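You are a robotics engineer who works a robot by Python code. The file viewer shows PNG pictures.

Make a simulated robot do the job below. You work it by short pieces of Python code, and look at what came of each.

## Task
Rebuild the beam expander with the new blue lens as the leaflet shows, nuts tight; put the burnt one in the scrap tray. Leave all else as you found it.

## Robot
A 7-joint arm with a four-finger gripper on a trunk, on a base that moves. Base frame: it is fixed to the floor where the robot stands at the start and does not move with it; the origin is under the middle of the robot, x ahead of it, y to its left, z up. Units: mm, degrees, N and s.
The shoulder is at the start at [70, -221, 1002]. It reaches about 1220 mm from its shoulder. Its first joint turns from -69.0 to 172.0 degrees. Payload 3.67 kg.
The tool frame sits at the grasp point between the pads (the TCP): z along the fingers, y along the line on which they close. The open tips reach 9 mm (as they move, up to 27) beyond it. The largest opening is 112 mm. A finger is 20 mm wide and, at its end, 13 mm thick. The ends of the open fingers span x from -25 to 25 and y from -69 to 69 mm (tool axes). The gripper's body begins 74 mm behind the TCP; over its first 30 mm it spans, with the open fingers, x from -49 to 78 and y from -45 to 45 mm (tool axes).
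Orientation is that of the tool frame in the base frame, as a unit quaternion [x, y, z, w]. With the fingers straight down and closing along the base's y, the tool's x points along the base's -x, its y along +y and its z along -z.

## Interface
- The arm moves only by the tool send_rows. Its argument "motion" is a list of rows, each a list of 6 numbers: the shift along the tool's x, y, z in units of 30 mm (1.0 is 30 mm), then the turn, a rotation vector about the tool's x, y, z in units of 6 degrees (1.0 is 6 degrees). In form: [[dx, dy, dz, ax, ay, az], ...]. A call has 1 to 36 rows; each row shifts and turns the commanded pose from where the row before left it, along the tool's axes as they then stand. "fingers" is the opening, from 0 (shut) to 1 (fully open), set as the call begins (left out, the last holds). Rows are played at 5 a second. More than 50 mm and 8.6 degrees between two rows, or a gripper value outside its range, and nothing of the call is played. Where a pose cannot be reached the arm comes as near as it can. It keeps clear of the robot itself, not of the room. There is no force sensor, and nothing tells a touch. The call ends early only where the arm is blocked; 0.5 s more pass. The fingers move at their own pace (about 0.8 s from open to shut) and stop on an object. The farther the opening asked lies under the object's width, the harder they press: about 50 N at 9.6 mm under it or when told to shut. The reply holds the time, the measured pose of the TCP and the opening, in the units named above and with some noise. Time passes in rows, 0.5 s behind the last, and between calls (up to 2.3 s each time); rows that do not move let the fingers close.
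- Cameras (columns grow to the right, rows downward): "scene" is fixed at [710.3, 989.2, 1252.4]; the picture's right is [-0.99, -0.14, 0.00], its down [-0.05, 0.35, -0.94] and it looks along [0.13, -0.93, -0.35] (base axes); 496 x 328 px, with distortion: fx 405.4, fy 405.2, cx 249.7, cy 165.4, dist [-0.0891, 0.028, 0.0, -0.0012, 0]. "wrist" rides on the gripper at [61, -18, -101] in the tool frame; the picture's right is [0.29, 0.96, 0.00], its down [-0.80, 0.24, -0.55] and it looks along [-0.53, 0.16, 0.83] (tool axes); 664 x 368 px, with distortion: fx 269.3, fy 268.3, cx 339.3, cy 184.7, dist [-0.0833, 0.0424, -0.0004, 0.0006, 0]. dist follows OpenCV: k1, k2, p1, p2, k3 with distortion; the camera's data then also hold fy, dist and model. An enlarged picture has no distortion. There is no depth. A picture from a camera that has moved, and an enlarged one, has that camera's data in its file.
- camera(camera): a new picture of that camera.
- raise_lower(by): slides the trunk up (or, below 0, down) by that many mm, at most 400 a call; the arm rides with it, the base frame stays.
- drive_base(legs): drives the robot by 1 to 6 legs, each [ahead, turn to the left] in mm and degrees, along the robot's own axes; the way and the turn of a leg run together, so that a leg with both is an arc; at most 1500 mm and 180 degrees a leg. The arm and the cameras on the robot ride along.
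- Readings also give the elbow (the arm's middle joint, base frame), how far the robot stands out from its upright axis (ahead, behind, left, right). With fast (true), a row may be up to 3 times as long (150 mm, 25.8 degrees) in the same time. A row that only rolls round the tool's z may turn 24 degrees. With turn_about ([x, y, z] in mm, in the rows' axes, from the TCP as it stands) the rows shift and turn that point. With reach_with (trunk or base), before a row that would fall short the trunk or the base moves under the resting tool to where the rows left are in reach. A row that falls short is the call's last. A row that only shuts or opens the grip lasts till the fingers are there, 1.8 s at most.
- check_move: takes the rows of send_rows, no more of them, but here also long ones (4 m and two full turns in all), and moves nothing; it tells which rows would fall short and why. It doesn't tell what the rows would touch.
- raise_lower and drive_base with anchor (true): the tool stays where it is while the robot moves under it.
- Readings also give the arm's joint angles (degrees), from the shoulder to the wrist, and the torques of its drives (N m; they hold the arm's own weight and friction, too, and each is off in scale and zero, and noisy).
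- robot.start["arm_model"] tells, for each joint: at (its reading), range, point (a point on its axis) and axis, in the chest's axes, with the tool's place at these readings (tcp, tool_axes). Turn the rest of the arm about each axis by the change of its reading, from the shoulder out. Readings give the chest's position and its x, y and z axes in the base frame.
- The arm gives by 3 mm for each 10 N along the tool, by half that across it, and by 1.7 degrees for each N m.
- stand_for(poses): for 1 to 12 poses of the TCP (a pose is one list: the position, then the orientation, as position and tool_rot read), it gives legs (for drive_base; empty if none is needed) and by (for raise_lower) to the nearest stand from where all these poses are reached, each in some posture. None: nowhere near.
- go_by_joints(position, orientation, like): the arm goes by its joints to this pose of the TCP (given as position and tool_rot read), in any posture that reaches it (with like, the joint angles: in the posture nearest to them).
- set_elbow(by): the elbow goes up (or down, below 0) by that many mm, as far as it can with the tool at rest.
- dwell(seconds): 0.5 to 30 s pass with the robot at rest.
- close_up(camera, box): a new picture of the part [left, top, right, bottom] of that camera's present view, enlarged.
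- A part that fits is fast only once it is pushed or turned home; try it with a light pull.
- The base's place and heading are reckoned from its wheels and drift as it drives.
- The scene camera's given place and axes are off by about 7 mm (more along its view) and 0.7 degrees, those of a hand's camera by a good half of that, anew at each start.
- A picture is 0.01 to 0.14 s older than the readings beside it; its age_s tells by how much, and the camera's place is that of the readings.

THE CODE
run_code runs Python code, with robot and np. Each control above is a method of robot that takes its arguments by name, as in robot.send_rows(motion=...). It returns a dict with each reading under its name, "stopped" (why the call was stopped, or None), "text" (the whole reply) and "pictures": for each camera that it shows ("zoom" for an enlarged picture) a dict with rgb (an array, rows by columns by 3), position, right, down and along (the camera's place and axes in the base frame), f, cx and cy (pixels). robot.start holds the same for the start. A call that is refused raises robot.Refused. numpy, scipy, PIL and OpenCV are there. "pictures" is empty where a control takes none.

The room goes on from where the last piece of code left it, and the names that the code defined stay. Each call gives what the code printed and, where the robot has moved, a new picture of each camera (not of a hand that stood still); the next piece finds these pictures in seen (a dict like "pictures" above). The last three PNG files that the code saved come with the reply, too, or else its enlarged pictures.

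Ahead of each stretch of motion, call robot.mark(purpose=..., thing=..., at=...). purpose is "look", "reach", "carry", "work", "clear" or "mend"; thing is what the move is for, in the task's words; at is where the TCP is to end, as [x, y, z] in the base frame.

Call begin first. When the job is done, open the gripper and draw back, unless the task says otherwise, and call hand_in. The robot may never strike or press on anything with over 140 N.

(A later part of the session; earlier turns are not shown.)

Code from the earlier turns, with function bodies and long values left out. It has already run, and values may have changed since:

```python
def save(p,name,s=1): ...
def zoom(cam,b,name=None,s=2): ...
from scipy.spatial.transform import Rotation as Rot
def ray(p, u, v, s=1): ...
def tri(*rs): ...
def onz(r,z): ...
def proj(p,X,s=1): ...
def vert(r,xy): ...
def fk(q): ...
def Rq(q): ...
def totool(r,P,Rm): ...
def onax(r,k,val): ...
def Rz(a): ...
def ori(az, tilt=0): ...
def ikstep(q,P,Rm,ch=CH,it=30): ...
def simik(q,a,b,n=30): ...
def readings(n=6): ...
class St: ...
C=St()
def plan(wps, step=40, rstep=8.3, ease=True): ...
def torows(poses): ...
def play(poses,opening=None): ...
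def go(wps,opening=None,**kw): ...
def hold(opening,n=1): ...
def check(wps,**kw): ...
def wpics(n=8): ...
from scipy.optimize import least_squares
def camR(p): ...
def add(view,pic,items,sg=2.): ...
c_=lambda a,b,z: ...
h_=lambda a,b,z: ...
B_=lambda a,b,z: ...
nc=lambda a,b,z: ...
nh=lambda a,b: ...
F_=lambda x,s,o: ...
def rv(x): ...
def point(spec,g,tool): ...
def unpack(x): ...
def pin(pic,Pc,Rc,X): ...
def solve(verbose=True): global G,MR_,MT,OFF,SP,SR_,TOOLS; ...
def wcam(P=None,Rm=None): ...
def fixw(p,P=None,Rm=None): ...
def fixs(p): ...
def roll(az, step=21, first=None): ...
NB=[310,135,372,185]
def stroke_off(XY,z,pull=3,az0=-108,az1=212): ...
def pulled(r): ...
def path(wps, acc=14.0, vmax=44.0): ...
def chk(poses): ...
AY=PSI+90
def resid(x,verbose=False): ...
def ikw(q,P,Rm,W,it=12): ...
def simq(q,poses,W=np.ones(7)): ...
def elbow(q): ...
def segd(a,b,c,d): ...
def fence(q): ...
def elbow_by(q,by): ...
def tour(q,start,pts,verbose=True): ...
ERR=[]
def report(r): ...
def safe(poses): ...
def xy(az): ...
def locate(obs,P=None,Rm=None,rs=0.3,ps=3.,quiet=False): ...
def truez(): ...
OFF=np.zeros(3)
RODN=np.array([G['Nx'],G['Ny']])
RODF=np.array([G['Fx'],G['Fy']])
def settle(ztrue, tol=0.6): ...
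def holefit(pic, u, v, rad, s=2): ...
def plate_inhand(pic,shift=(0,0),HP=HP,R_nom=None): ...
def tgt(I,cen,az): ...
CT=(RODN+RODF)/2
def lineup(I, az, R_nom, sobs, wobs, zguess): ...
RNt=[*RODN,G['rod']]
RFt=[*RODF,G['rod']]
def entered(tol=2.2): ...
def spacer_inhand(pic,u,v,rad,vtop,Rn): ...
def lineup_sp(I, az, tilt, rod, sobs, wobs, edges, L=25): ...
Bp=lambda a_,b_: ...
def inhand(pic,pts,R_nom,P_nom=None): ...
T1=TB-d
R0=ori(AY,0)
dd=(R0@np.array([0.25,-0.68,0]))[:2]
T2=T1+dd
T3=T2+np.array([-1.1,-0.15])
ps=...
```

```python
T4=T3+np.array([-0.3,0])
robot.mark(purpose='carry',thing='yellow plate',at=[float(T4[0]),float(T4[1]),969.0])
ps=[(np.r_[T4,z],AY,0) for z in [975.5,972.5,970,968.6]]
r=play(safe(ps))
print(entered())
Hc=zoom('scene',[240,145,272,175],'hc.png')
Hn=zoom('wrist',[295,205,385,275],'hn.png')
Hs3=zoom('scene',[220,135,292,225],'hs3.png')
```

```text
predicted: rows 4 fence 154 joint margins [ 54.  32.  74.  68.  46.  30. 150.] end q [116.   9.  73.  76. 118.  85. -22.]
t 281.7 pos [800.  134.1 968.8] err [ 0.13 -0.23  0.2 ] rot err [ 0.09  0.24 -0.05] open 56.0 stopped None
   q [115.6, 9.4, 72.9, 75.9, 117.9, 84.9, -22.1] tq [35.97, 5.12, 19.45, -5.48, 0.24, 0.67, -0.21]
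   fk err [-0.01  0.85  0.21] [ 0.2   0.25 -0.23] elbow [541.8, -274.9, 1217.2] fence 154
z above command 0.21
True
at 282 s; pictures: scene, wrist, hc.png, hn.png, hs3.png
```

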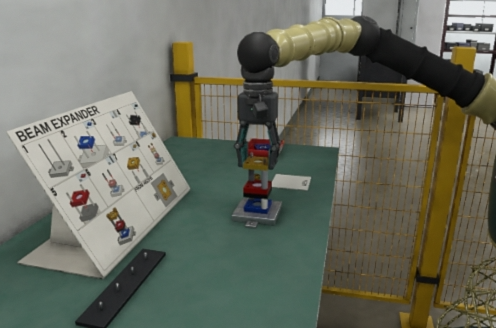

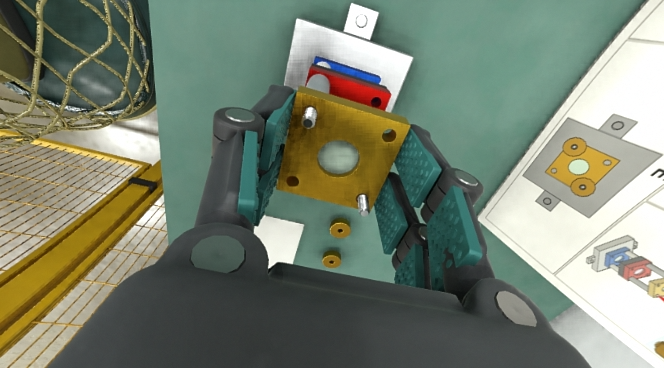

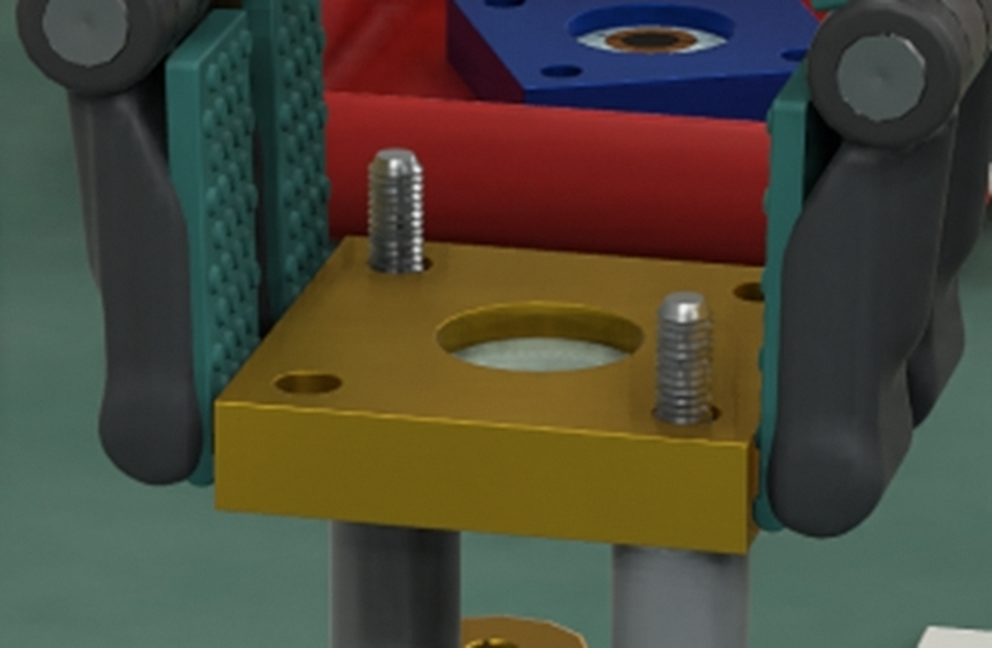

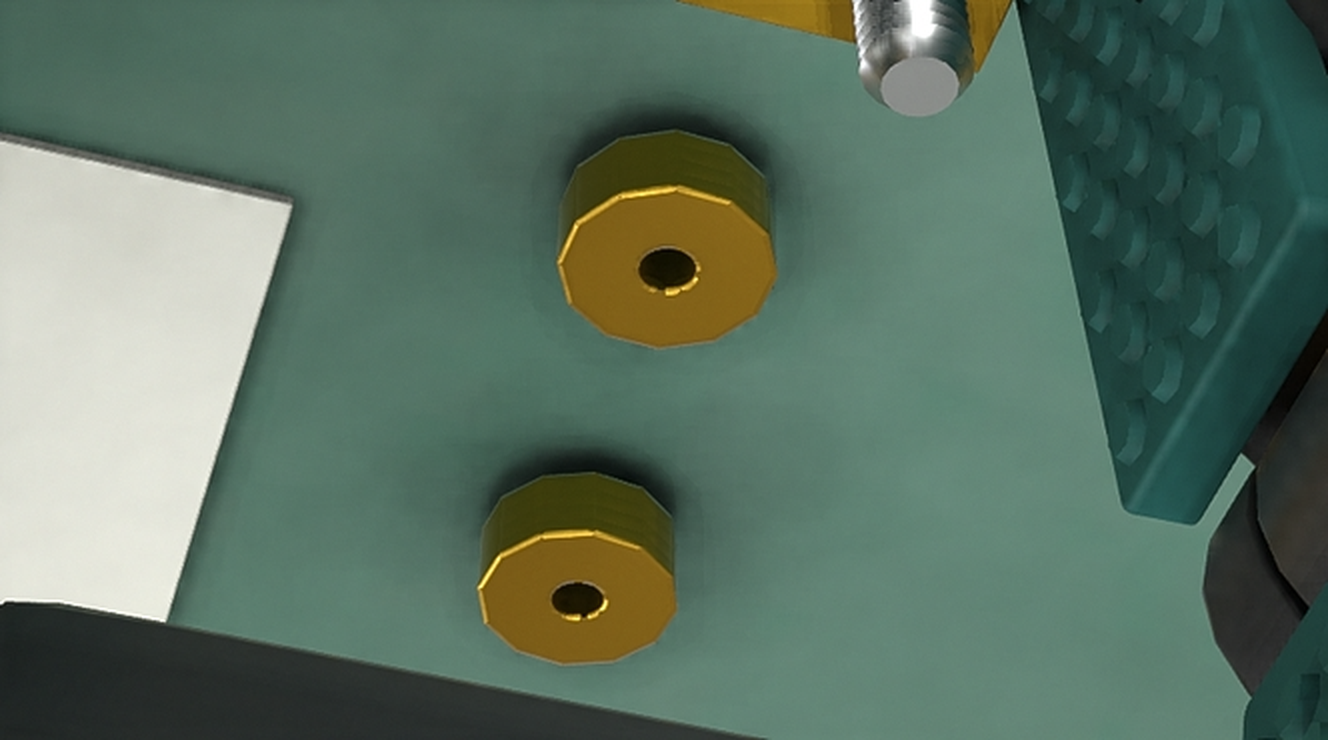

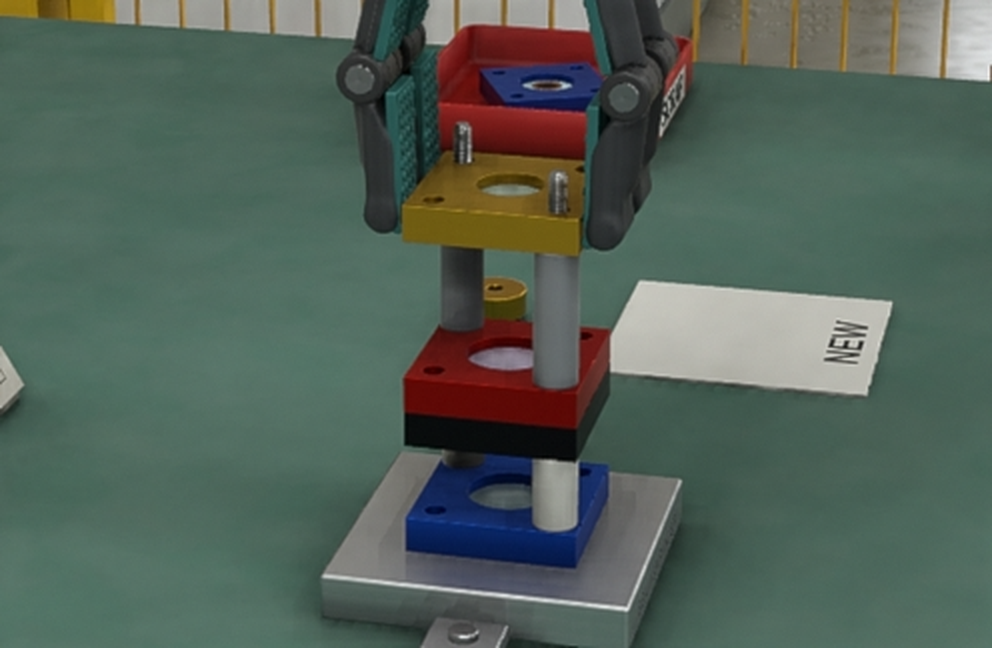

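```python
Hnf=fixw(Hn) 
```

```text
at 282 s; pictures: none, as the robot has not moved
```

```python
Pt=np.array([800.1,133.9,969.0])
Rt=Rot.from_rotvec([0.12,0.24,-0.12],degrees=True).as_matrix()@ori(AY,0)
for nm,(P_,R_) in {'cmd':(C.P,C.R),'meas':(Pt,Rt)}.items():
    q=fixw(Hn,P_,R_)
    print(nm,'nutN',onz(ray(q,668,270,2),835),'nutF',onz(ray(q,578,601,2),835),'rodF',onz(ray(q,920,87,2),965.7),RODF)
    cN=onz(ray(q,668,270,2),835);cF=onz(ray(q,578,601,2),835)
    for c,vs in [(cN,[(675,185),(616,191),(574,221),(558,264),(569,305),(662,349),(777,274),(768,229),(731,197)]),(cF,[(593,530),(541,534),(500,557),(478,590),(486,627),(677,606),(671,572),(640,542)])]:
        out=[]
        for u,v in vs:
            d=onz(ray(q,u,v,2),835)-c;out.append((round(np.hypot(*d[:2]),1),round(np.degrees(np.arctan2(d[1],d[0]))%30,1)))
        print(out)
S_=fixs(Hs3) if 'fixs' in globals() else None
print(onz(ray(S_,495,288,2),835))
```

```text
cmd nutN [831.63 -25.87 835.  ] nutF [831.05 -84.92 835.  ] rodF [817.84 111.59 965.7 ] [818.11 110.85]
[(np.float64(13.3), np.float64(7.3)), (np.float64(13.7), np.float64(6.4)), (np.float64(13.3), np.float64(5.2)), (np.float64(12.9), np.float64(6.2)), (np.float64(12.9), np.float64(6.3)), (np.float64(12.9), np.float64(7.5)), (np.float64(12.8), np.float64(7.6)), (np.float64(13.2), np.float64(9.8)), (np.float64(13.5), np.float64(8.3))]
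[(np.float64(13.5), np.float64(1.7)), (np.float64(13.4), np.float64(0.0)), (np.float64(12.9), np.float64(29.9)), (np.float64(12.9), np.float64(1.1)), (np.float64(13.0), np.float64(3.3)), (np.float64(12.8), np.float64(6.1)), (np.float64(13.1), np.float64(5.4)), (np.float64(13.7), np.float64(4.9))]
meas nutN [830.95 -26.02 835.  ] nutF [830.23 -84.91 835.  ] rodF [818.08 110.91 965.7 ] [818.11 110.85]
[(np.float64(13.2), np.float64(7.1)), (np.float64(13.7), np.float64(6.4)), (np.float64(13.3), np.float64(5.2)), (np.float64(12.9), np.float64(6.3)), (np.float64(13.0), np.float64(6.3)), (np.float64(12.8), np.float64(7.4)), (np.float64(12.8), np.float64(7.7)), (np.float64(13.2), np.float64(9.7)), (np.float64(13.5), np.float64(8.2))]
[(np.float64(13.5), np.float64(1.6)), (np.float64(13.3), np.float64(30.0)), (np.float64(12.8), np.float64(0.0)), (np.float64(12.9), np.float64(1.2)), (np.float64(13.0), np.float64(3.3)), (np.float64(12.7), np.float64(6.3)), (np.float64(13.1), np.float64(5.4)), (np.float64(13.7), np.float64(4.8))]
[830.05 -84.35 835.  ]
at 282 s; pictures: none, as the robot has not moved
```

```python
NN=np.array([830.8,-26.0]);NF=np.array([830.4,-85.2])
robot.mark(purpose='clear',thing='yellow plate',at=[float(T4[0]),float(T4[1]),1000.0])
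ps=[(C.P+[0,0,0.3],AY,0)]*2+path([(np.r_[T4,1003],AY,0,30,16),(np.array([822,25,995]),68,0,44,55),(np.r_[NN,880],52,0,44)])
safe(ps)
k=next(i for i,p in enumerate(ps) if p[0][1]<75)
print(k,len(ps),[np.round(p[0]) for p in ps])
```

```text
predicted: rows 11 fence 117 joint margins [ 52.  32.  73.  60.  45.  28. 149.] end q [114.  22.  64.  84. 115.  77.   2.]
5 11 [array([800., 134., 969.]), array([800., 134., 969.]), array([800., 134., 976.]), array([800., 132., 996.]), array([ 807.,  101., 1001.]), array([815.,  58., 995.]), array([822.,  22., 974.]), array([826.,  -1., 937.]), array([829., -15., 905.]), array([830., -23., 886.]), array([831., -26., 880.])]
at 282 s; pictures: none, as the robot has not moved
```

```python
robot.mark(purpose='clear',thing='yellow plate',at=[float(T4[0]),float(T4[1])-6,1002.0])
ps=[(C.P+[0,0,0.3],AY,0)]*2+path([(np.r_[T4,998],AY,0,30,8),(np.r_[T4+[-0.5,-6],1002],AY,0,30)])
r=play(safe(ps),68)
if not r['stopped']:
    robot.mark(purpose='reach',thing='nut',at=[830.8,-26.0,849.5])
    r=play(safe(path([(np.array([822,25,998]),68,0,44,55),(np.r_[NN,878],52,0,44)])),36)
Hn=zoom('wrist',[270,90,420,230],'hn.png')
Hs3=zoom('scene',[220,135,292,225],'hs3.png')
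q=fixw(Hn)
print('predicted nut px',pin(Hn,*wcam(),np.r_[NN,835]))
```

```text
predicted: rows 6 fence 153 joint margins [ 53.  32.  73.  68.  45.  28. 149.] end q [117.  10.  74.  75. 119.  87. -23.]
t 283.5 pos [ 798.   127.9 1001.6] err [-1.37 -0.43 -0.4 ] rot err [ 0.17  0.15 -0.05] open 67.7 stopped None
   q [117.3, 9.8, 73.8, 75.1, 119.0, 87.0, -22.9] tq [35.97, 6.38, 18.25, -5.72, -0.13, 0.73, -0.35]
   fk err [-1.05  0.62 -0.38] [ 0.17  0.14 -0.16] elbow [538.6, -275.5, 1231.2] fence 153
   predicted: rows 9 fence 117 joint margins [ 52.  33.  73.  60.  45.  28. 149.] end q [114.  22.  64.  84. 115.  77.   2.]
t 285.9 pos [829.6 -25.  876.9] err [-1.2  1.  -1.1] rot err [0.16 0.46 0.21] open 35.6 stopped None
   q [114.2, 22.2, 64.0, 84.1, 114.9, 77.4, 1.7] tq [36.21, 0.78, 19.97, -4.77, -0.31, 0.64, -0.23]
   fk err [-0.94  1.32 -1.18] [0.15 0.4  0.18] elbow [526.0, -389.0, 1190.0] fence 117
predicted nut px [631.67 252.82]
at 286 s; pictures: scene, wrist, hn.png, hs3.png
```

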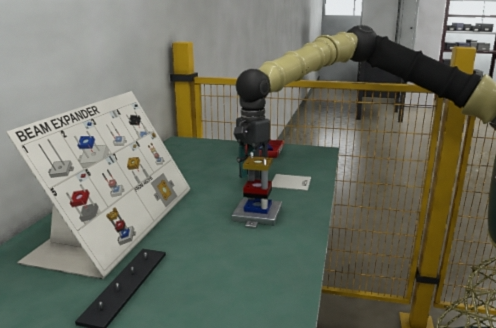

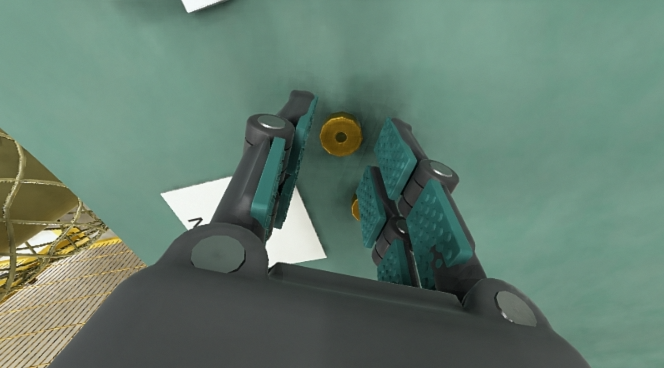

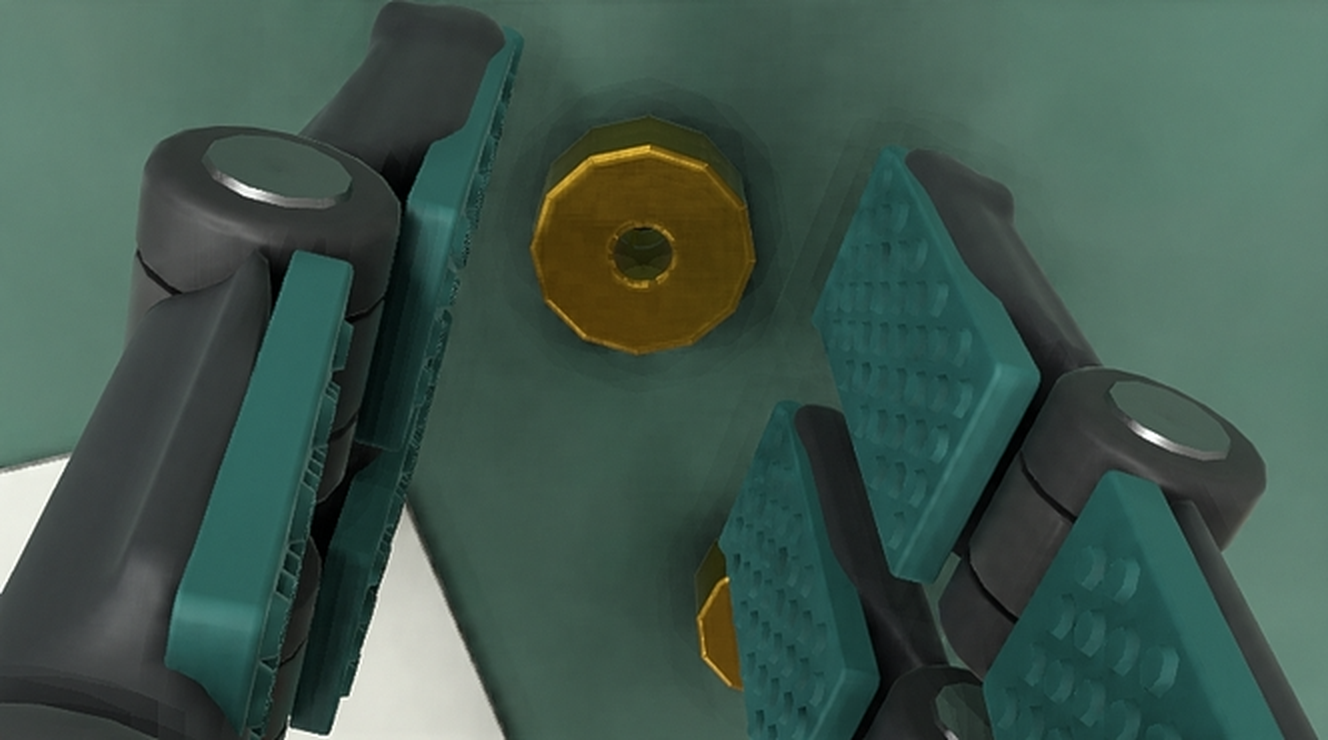

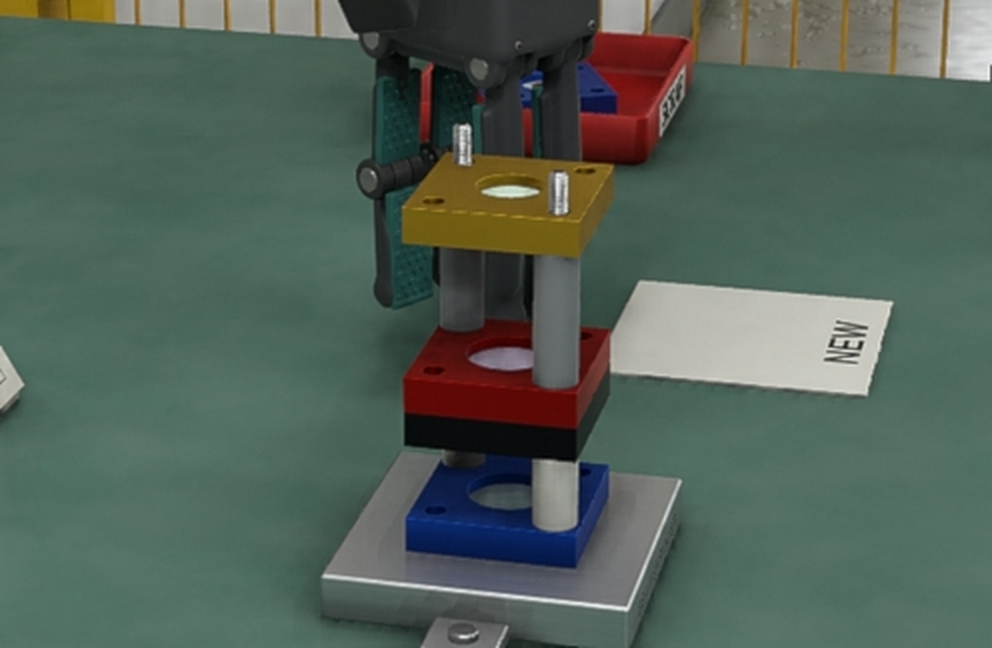

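```python
def intool(pic,u,v,zt):
    # point on the plane zt (tool z) in tool axes
    q=dict(pic);q.update(position=MT,right=MR_[:,0],down=MR_[:,1],along=MR_[:,2]);return onz(ray(q,u,v,2),zt)
def trueR():
    e=ERR[-1];return Rot.from_rotvec(e[6],degrees=True).as_matrix()@C.R
pt=intool(Hn,643,254,876.9-835);print(pt, trueR()@pt, OFF)
print('ref centred',intool(Hn,634,375,14.5))
Pm=C.P+(ERR[-1][4]+ERR[-1][5])/2
print('nut world',Pm+trueR()@pt)
```

```text
[ 0.7   1.13 41.9 ] [  0.99  -0.03 -41.91] [0. 0. 0.]
ref centred [-0.17  0.27 14.5 ]
nut world [830.72 -24.86 834.95]
at 286 s; pictures: none, as the robot has not moved
```

```python
PN=NN+[1.1,-0.1]
r=play(safe(path([(np.r_[PN,850.3],52,0,14)])))
if not r['stopped']: r=hold(12)
Hn=zoom('wrist',[270,90,420,230],'hn.png')
Hb=zoom('wrist',NB,'hb.png')
```

```text
predicted: rows 3 fence 117 joint margins [ 56.  45.  83.  59.  50.  38. 170.] end q [113.  22.  63.  85. 113.  75.   2.]
t 287.0 pos [832.4 -26.4 850.2] err [ 0.5 -0.3 -0.1] rot err [0.16 0.46 0.21] open 35.6 stopped None
   q [112.7, 22.1, 63.2, 84.4, 113.8, 75.6, 2.0] tq [36.53, 1.43, 19.64, -4.93, -0.39, 0.53, -0.26]
   fk err [-0.63  1.45 -0.93] [0.2  0.4  0.19] elbow [530.5, -386.5, 1176.8] fence 118
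t 287.5 pos [832.4 -26.  849. ] err [ 0.5  0.1 -1.3] rot err [0.16 0.46 0.21] open 22.3 stopped None
   q [112.7, 22.1, 63.2, 84.4, 113.8, 75.6, 2.0] tq [37.01, -0.32, 19.04, -4.72, -0.31, 0.51, -0.29]
   fk err [-0.55  1.35 -1.01] [0.2  0.41 0.19] elbow [533.1, -388.5, 1178.2] fence 118
at 288 s; pictures: scene, wrist, hn.png, hb.png
```

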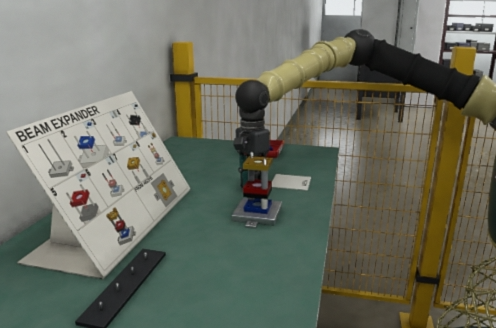

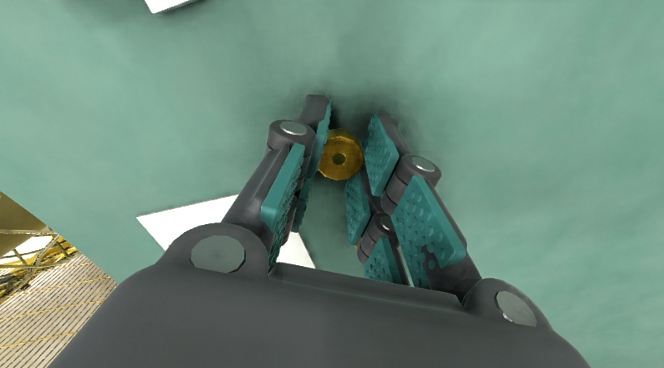

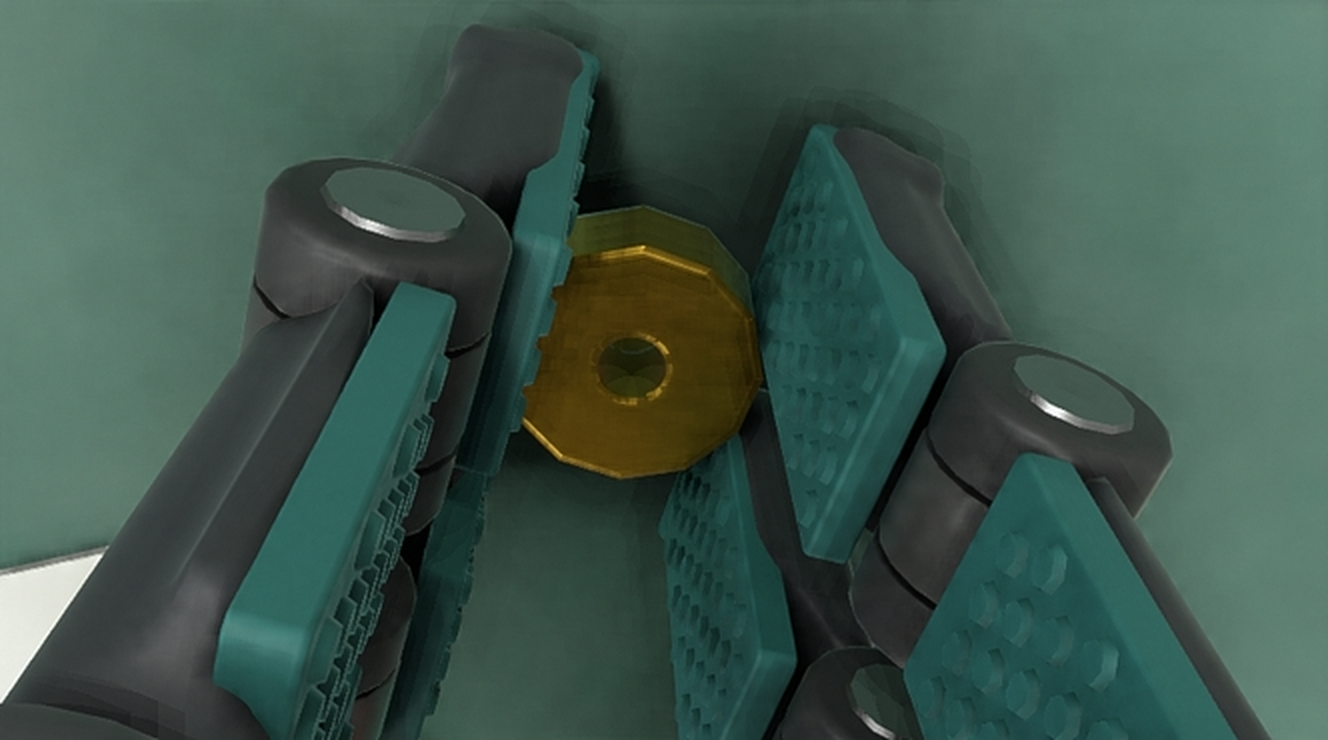

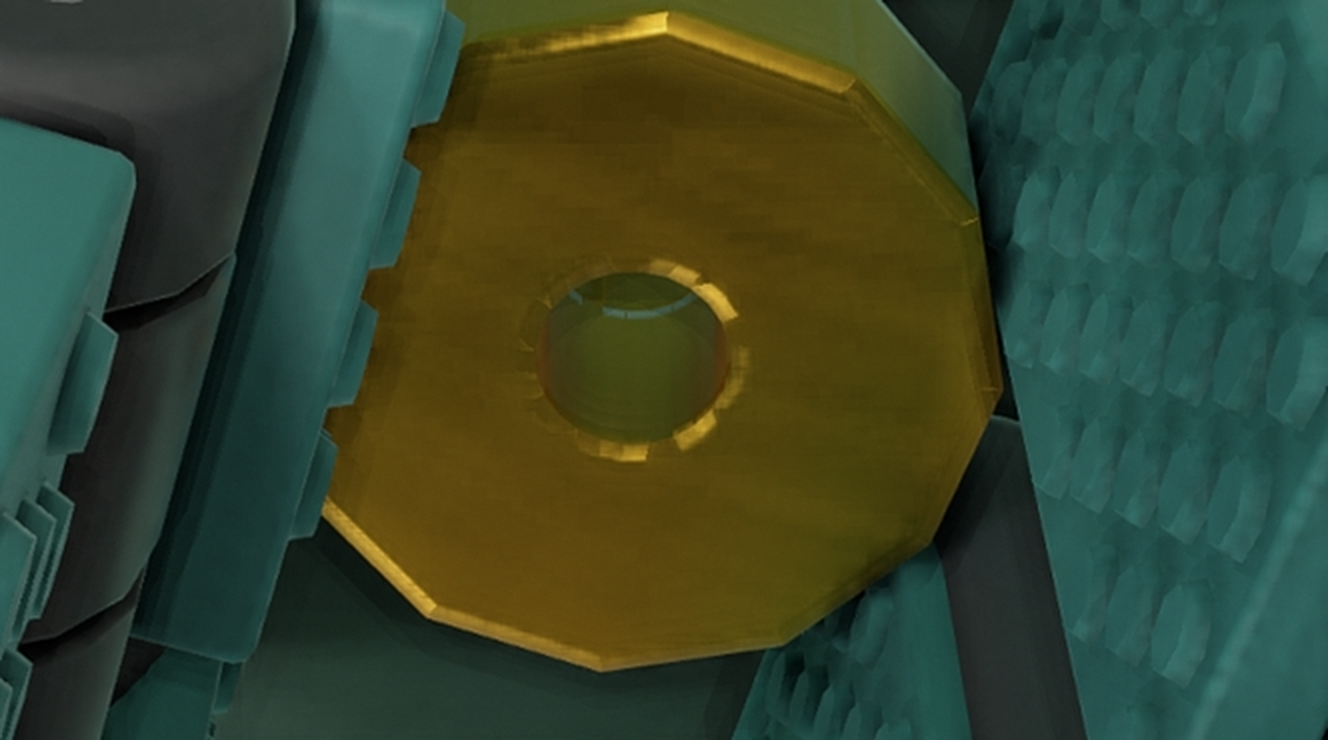

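```python
print(RNt,RFt,RODN,RODF)
for e in ERR:
    if abs(e[2]-212)<3 or abs(e[2]+108)<3: print(round(e[0],1),e[1].round(1),round(e[2]),e[4].round(1),e[5].round(1),e[6].round(2))
ps=path([(np.r_[PN,890],62,0,30,15),(np.array([822,15,1016]),140,0,44,60),(np.r_[RODN,1016],204,0,44,14),(np.r_[RODN,999],212,0,20)])
safe(ps)
print([(np.round(p[0]).tolist(),round(p[1])) for p in ps])
```

```text
[np.float64(782.6968783073465), np.float64(155.0967524718461), np.float64(965.6692732393957)] [np.float64(818.1107686460005), np.float64(110.85114450792643), np.float64(965.6692732393957)] [782.7 155.1] [818.11 110.85]
   predicted: rows 23 fence 117 joint margins [55. 32. 61. 60. 50. 20. 26.] end q [ 110.    9.   86.   76.  109.   94. -146.]
[([832.0, -26.0, 855.0], 53), ([832.0, -26.0, 870.0], 57), ([832.0, -25.0, 890.0], 63), ([831.0, -21.0, 905.0], 71), ([830.0, -17.0, 918.0], 79), ([829.0, -13.0, 931.0], 88), ([828.0, -8.0, 944.0], 96), ([827.0, -4.0, 957.0], 104), ([825.0, 1.0, 970.0], 112), ([824.0, 7.0, 981.0], 120), ([822.0, 14.0, 992.0], 128), ([820.0, 23.0, 1000.0], 136), ([817.0, 33.0, 1007.0], 144), ([813.0, 46.0, 1012.0], 152), ([809.0, 60.0, 1015.0], 160), ([805.0, 77.0, 1016.0], 168), ([800.0, 95.0, 1016.0], 176), ([795.0, 112.0, 1016.0], 185), ([790.0, 130.0, 1016.0], 193), ([785.0, 147.0, 1015.0], 201), ([783.0, 154.0, 1009.0], 207), ([783.0, 155.0, 1002.0], 211), ([783.0, 155.0, 999.0], 212)]
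at 288 s; pictures: none, as the robot has not moved
```

```python
robot.mark(purpose='carry',thing='nut',at=[782.7,155.1,990.0])
r=play(ps)
Hw=zoom('wrist',[250,60,430,230],'hw.png')
Hs=zoom('scene',[240,140,280,172],'hs.png')
```

```text
t 292.6 pos [781.6 156.3 998.4] err [-1.1  1.2 -0.6] rot err [0.05 0.25 0.05] open 22.3 stopped None
   q [109.6, 9.2, 86.0, 75.7, 109.2, 94.1, -145.5] tq [37.13, 6.61, 19.86, -4.57, -0.34, 0.66, -0.15]
   fk err [-1.15  1.78 -2.09] [0.02 0.28 0.01] elbow [563.3, -266.9, 1176.0] fence 155
at 293 s; pictures: scene, wrist, hw.png, hs.png
```

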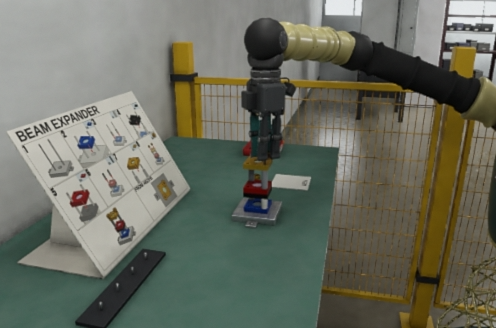

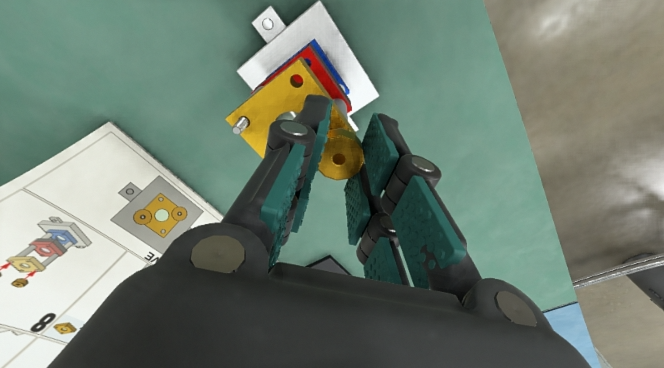

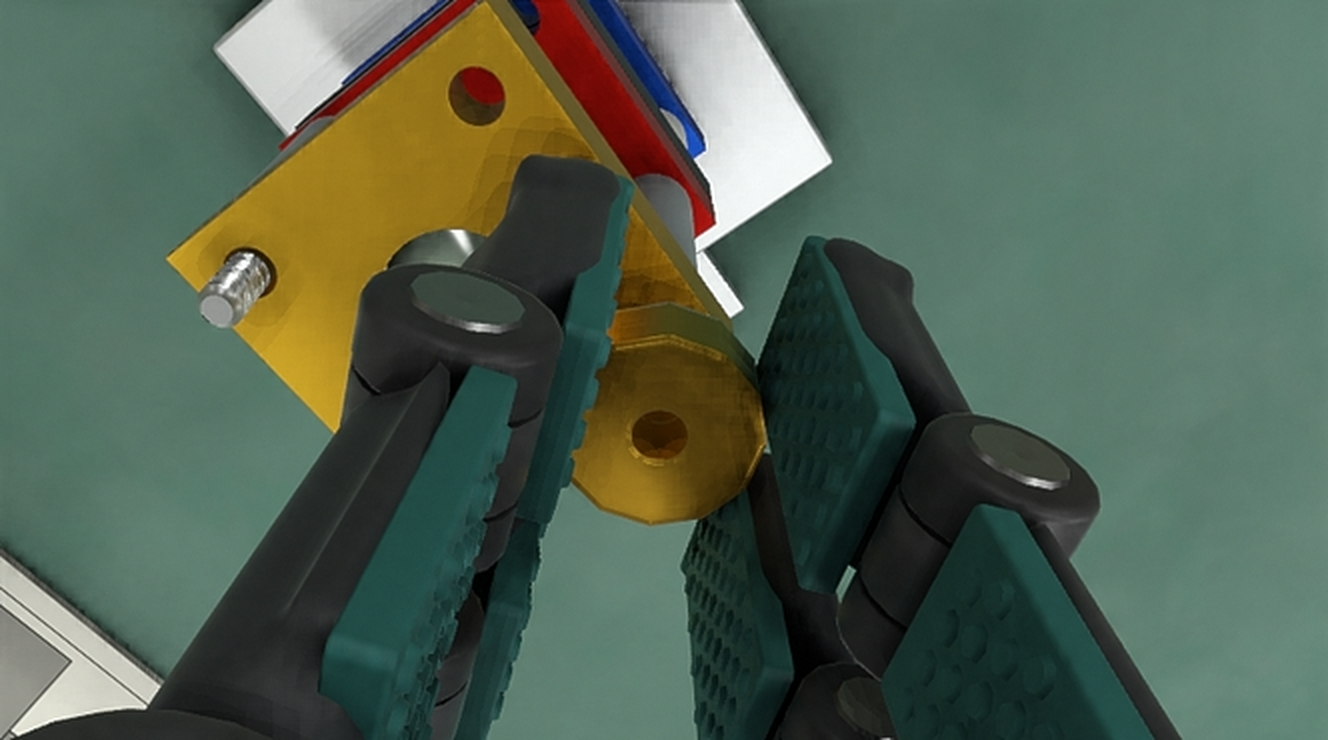

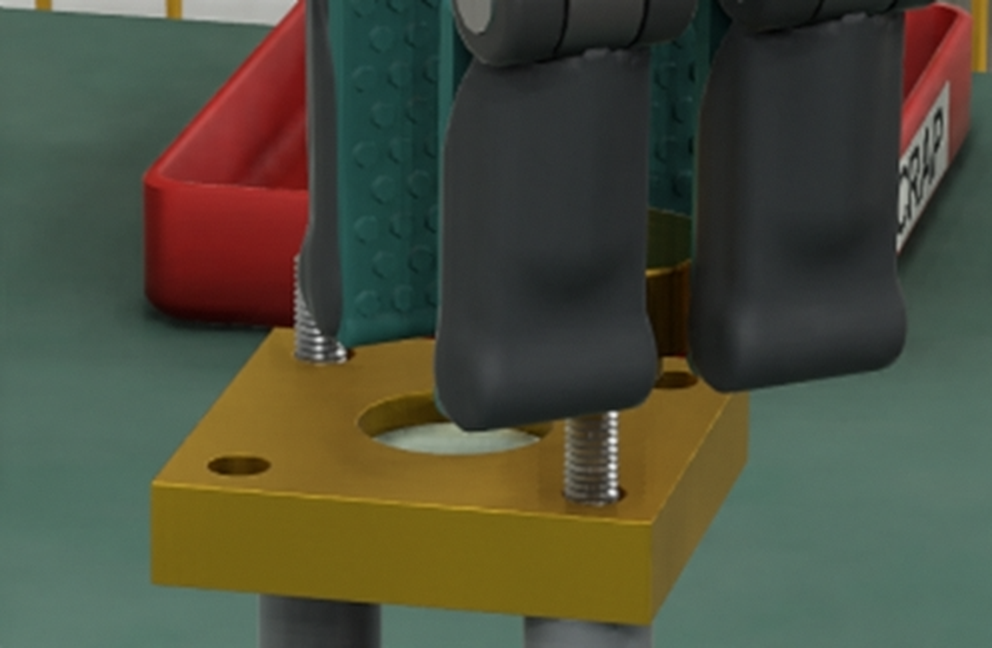

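```python
Pc,Rc=wcam()
for a in(1,-1):
    for b in(1,-1):
        print(a,b,'B',pin(Hw,Pc,Rc,Bp(a,b)).round(),'yc',pin(Hw,Pc,Rc,point(c_(a,b,'yt'),G,None)).round(),'yh',pin(Hw,Pc,Rc,point(h_(a,b,'yt'),G,None)).round(),'rc',pin(Hw,Pc,Rc,point(c_(a,b,'rt'),G,None)).round())
print(pin(Hw,Pc,Rc,np.array(RFt)),point(c_(1,1,'yt'),G,None))
Hw1=zoom('wrist',[222,100,272,145],'hw1.png')
Hw2=zoom('wrist',[270,40,390,120],'hw2.png')
```

```text
1 1 B [504. 378.] yc [441. 530.] yh [446. 471.] rc [485. 375.]
1 -1 B [218.  41.] yc [171. 250.] yh [254. 264.] rc [284. 140.]
-1 1 B [836. 156.] yc [736. 344.] yh [659. 332.] rc [718. 217.]
-1 -1 B [ 578. -276.] yc [487.  -6.] yh [478.  89.] rc [530. -62.]
[223.99 300.  ] [831.14 157.63 952.66]
at 293 s; pictures: hw1.png, hw2.png
```

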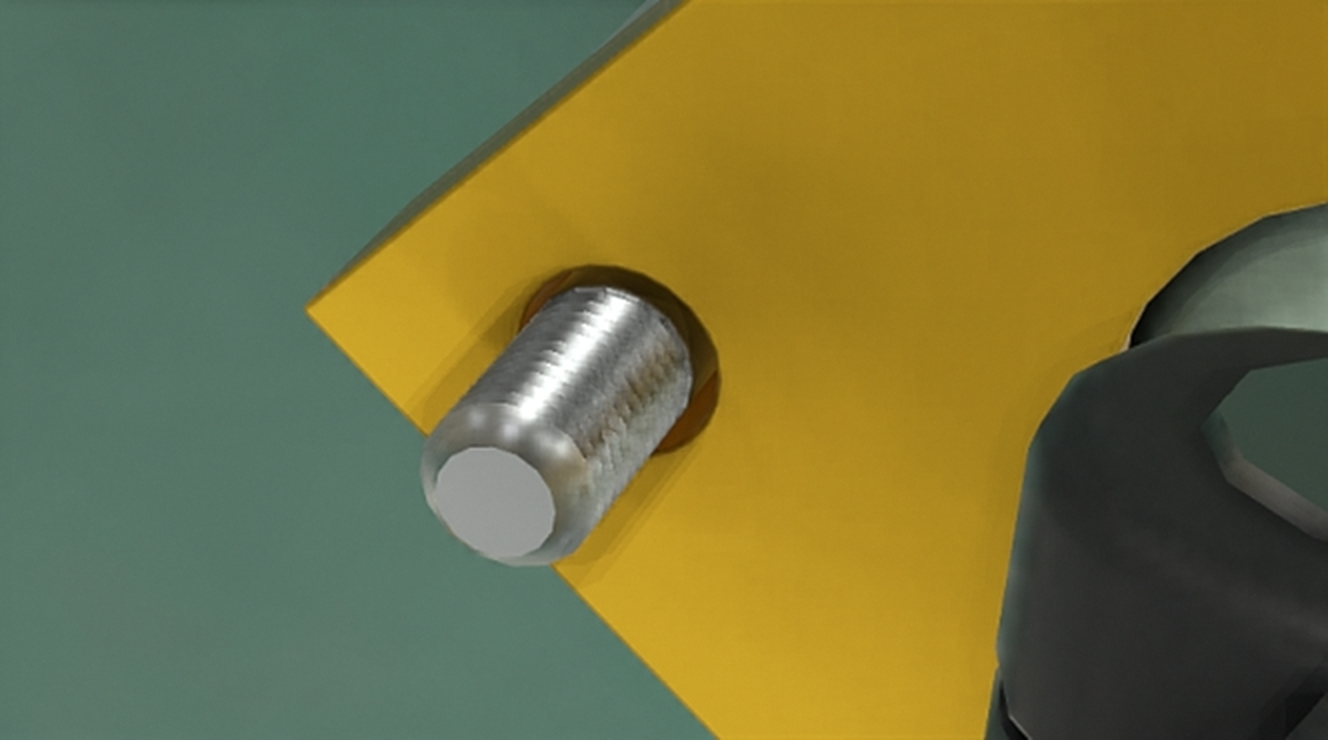

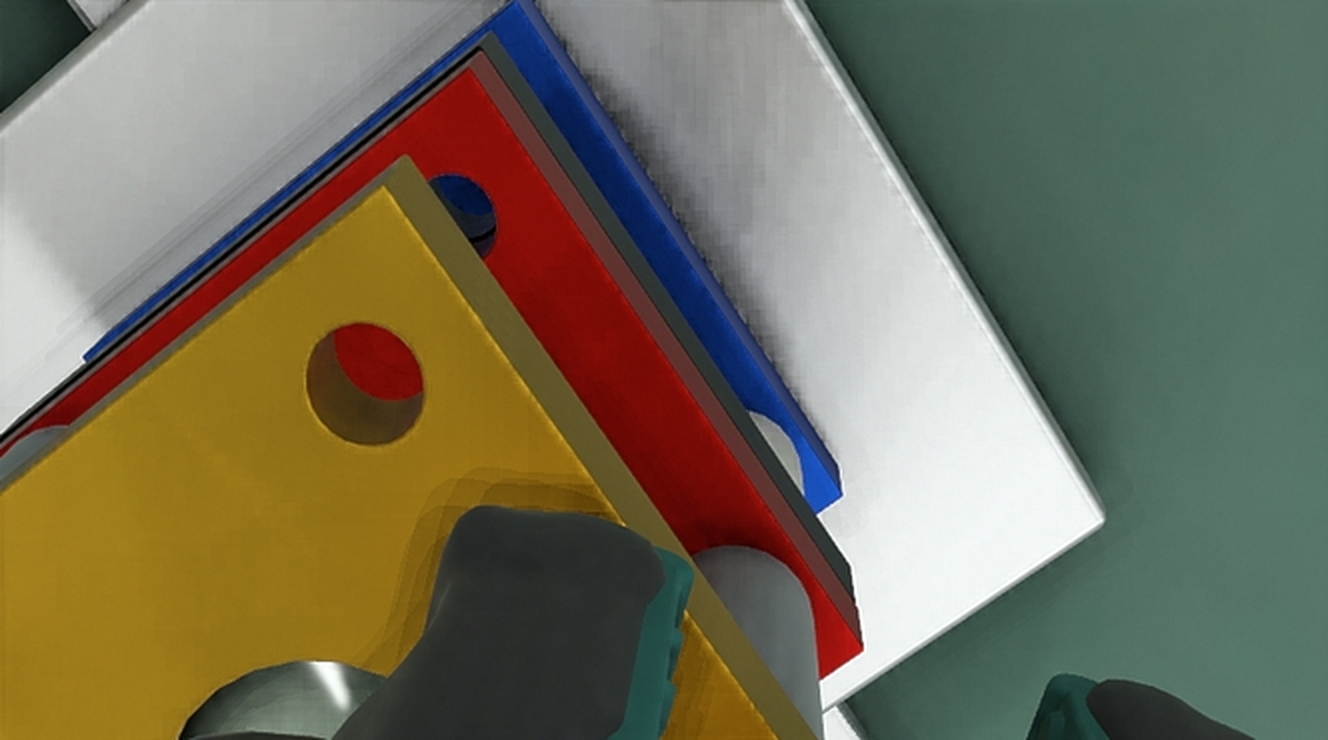

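```python
def fitpose(fixed,plate,rot0,dz0,yprior=(np.zeros(3),np.array([.5,.5,.5])),rs=0.15,zs=0.6):
    # fixed: (pic,X,u,v,sg) ; plate: the same for points on the yellow plate, which may lie a little off
    def f(x):
        Rt=rv(x[3:6])@C.R;Pc=C.P+x[:3]+Rt@MT;Rc=Rt@MR_;res=[]
        for pic,X,u,v,sg in fixed: res+=list((pin(pic,Pc,Rc,np.array(X,float))-[u,v])/sg)
        for pic,X,u,v,sg in plate:
            c=np.r_[CT,0];Xn=c+rv([0,0,x[8]])@(np.array(X,float)-c)+[x[6],x[7],0]
            res+=list((pin(pic,Pc,Rc,Xn)-[u,v])/sg)
        return np.r_[res,(x[3:6]-rot0)/rs,(x[2]-dz0)/zs,(x[6:]-yprior[0])/yprior[1]]
    o=least_squares(f,np.zeros(9));sd=np.sqrt(np.diag(np.linalg.inv(o.jac.T@o.jac)))
    print('true-cmd',o.x[:3],'rot',o.x[3:6],'plate',o.x[6:],'sd',sd,'res',o.fun.round(1))
    return C.P+o.x[:3],rv(o.x[3:6])@C.R,o.x
Y=lambda s:point(s,G,None)
fixed=[(Hw1,RFt,495,502,4),(Hw,Bp(1,-1),214,49,2),(Hw2,Bp(-1,1),1107,520,3)]
plate=[(Hw1,Y(c_(1,-1,'yt')),305,311,4),(Hw2,Y(c_(-1,-1,'yt')),386,184,2),(Hw2,Y(h_(-1,-1,'yt')),366,383,2),(Hw1,Y(h_(1,-1,'yt')),619,360,6)]
P_,R_,x=fitpose(fixed,plate,np.array([0.03,0.27,0.03]),-1.3)
nt=intool(Hn,633,369,14.4);print(nt)
nb=P_+R_@np.array([nt[0],nt[1],29.3]);print('nut bottom',nb,'- rod',nb-np.array(RNt))
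```

```text
true-cmd [-0.38 -0.22 -1.94] rot [-0.01  0.31 -0.02] plate [-0.38  0.12 -0.09] sd [0.26 0.16 0.32 0.09 0.1  0.12 0.17 0.13 0.18] res [ 0.4 -0.1 -1.1 -0.5  0.4  0.3  0.5 -0.8 -1.   0.3  0.3  0.4  0.2 -0.  -0.2  0.3 -0.3 -1.1 -0.8  0.2 -0.2]
[ 0.49 -0.04 14.4 ]
nut bottom [781.76 154.59 967.76] - rod [-0.93 -0.51  2.09]
at 293 s; pictures: none, as the robot has not moved
```

```python
XN=np.array(RODN)+[0.85,0.45]
ps=[(np.r_[XN,z],212,0) for z in [998.5,997,994.5,992,990]]
r=play(safe(ps))
print(entered(1.0))
Hw=zoom('wrist',[250,60,430,230],'hw.png')
Hb=zoom('wrist',NB,'hb.png')
Hs=zoom('scene',[240,140,280,172],'hs.png')
```

```text
predicted: rows 5 fence 155 joint margins [60. 32. 61. 68. 55. 21. 26.] end q [ 109.    9.   86.   76.  109.   94. -145.]
t 293.8 pos [783.  155.4 989. ] err [-0.55 -0.15 -1.  ] rot err [-0.06  0.22 -0.09] open 22.3 stopped None
   q [109.2, 9.3, 85.7, 75.9, 108.8, 93.6, -145.4] tq [37.71, 6.55, 19.29, -4.07, -0.35, 0.54, -0.23]
   fk err [-0.04  0.42 -0.79] [ 0.02  0.18 -0.13] elbow [561.9, -270.4, 1171.3] fence 155
z above command -0.89
True
at 294 s; pictures: scene, wrist, hw.png, hb.png, hs.png
```

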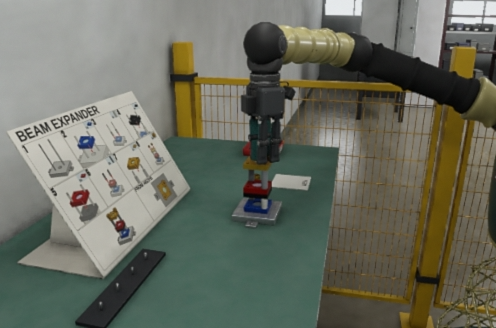

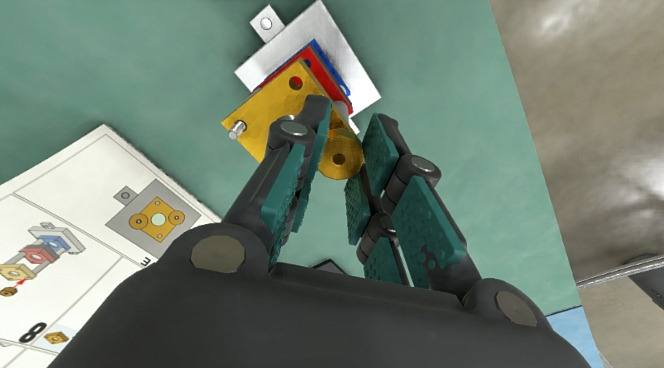

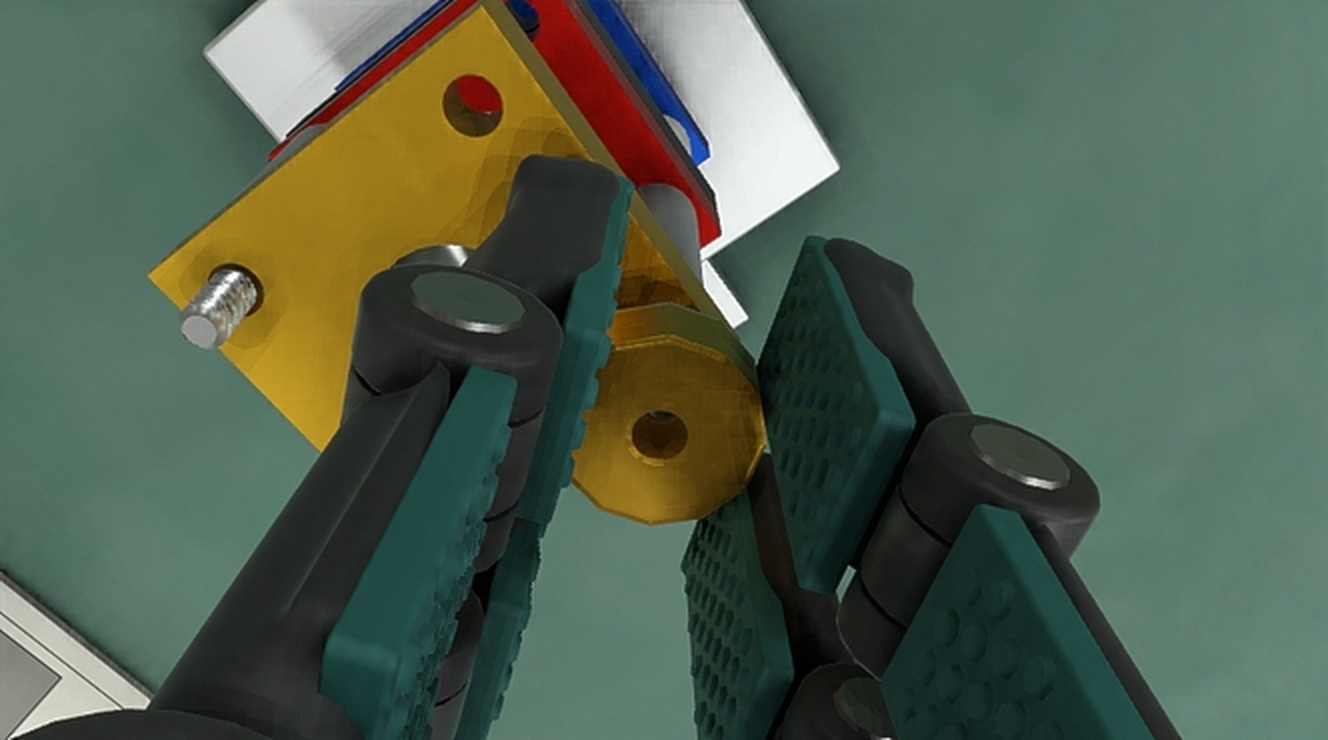

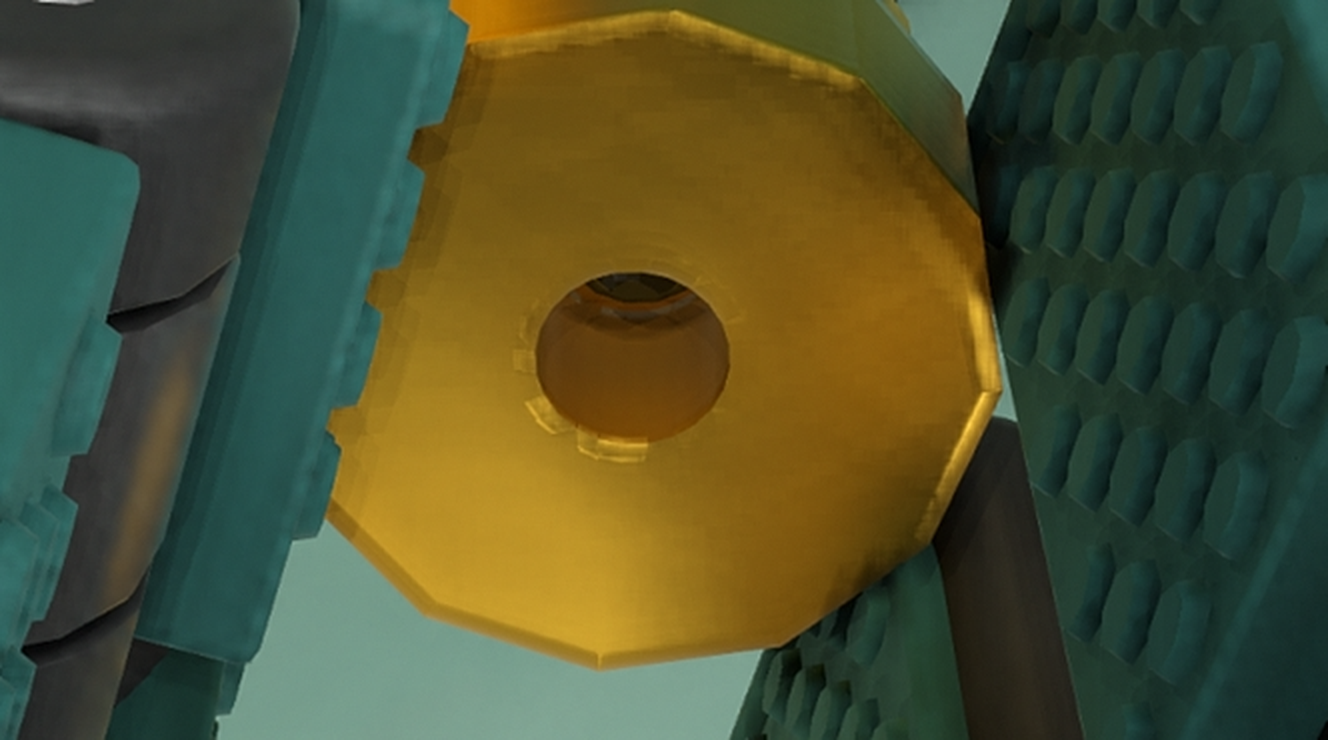

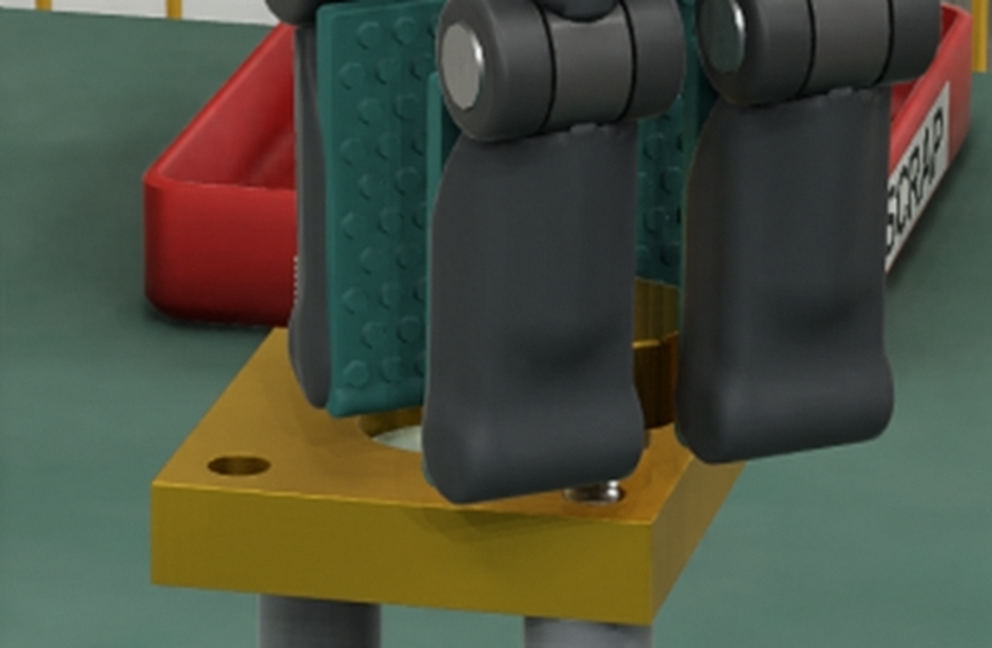

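```python
XN=np.array(RODN)+[0.6,0.2]
robot.mark(purpose='work',thing='nut',at=[float(XN[0]),float(XN[1]),984.5])
ps=[(np.r_[XN,987.5],212,0),(np.r_[XN,985.3],211,0),(np.r_[XN,984.3],205,0)]
d=-108-205;n=int(np.ceil(abs(d)/22));w=[0.7]+[1.]*n+[0.5]
ps+=[(np.r_[XN,984.3],205+d*s,0) for s in np.cumsum(w)/np.sum(w)]
r=play(safe(ps))
print(entered())
Hb=zoom('wrist',NB,'hb.png')
Hs=zoom('scene',[240,140,280,172],'hs.png')
```

```text
predicted: rows 20 fence 155 joint margins [34. 18. 61. 68. 11. 22. 19.] end q [136.  -5.  41.  76. 153.  68. 153.]
t 298.3 pos [783.  155.4 985.2] err [-0.3  0.1  0.9] rot err [ 0.28  0.2  -0.39] open 21.9 stopped None
   q [135.2, -3.4, 43.0, 76.3, 151.4, 68.8, 154.8] tq [29.53, 16.14, 6.87, -9.0, -0.7, 0.6, -0.32]
   fk err [-0.64  0.74  0.75] [ 0.2   0.11 -0.48] elbow [452.0, -164.6, 1349.0] fence 175
z above command 0.83
True
at 298 s; pictures: scene, wrist, hb.png, hs.png
```

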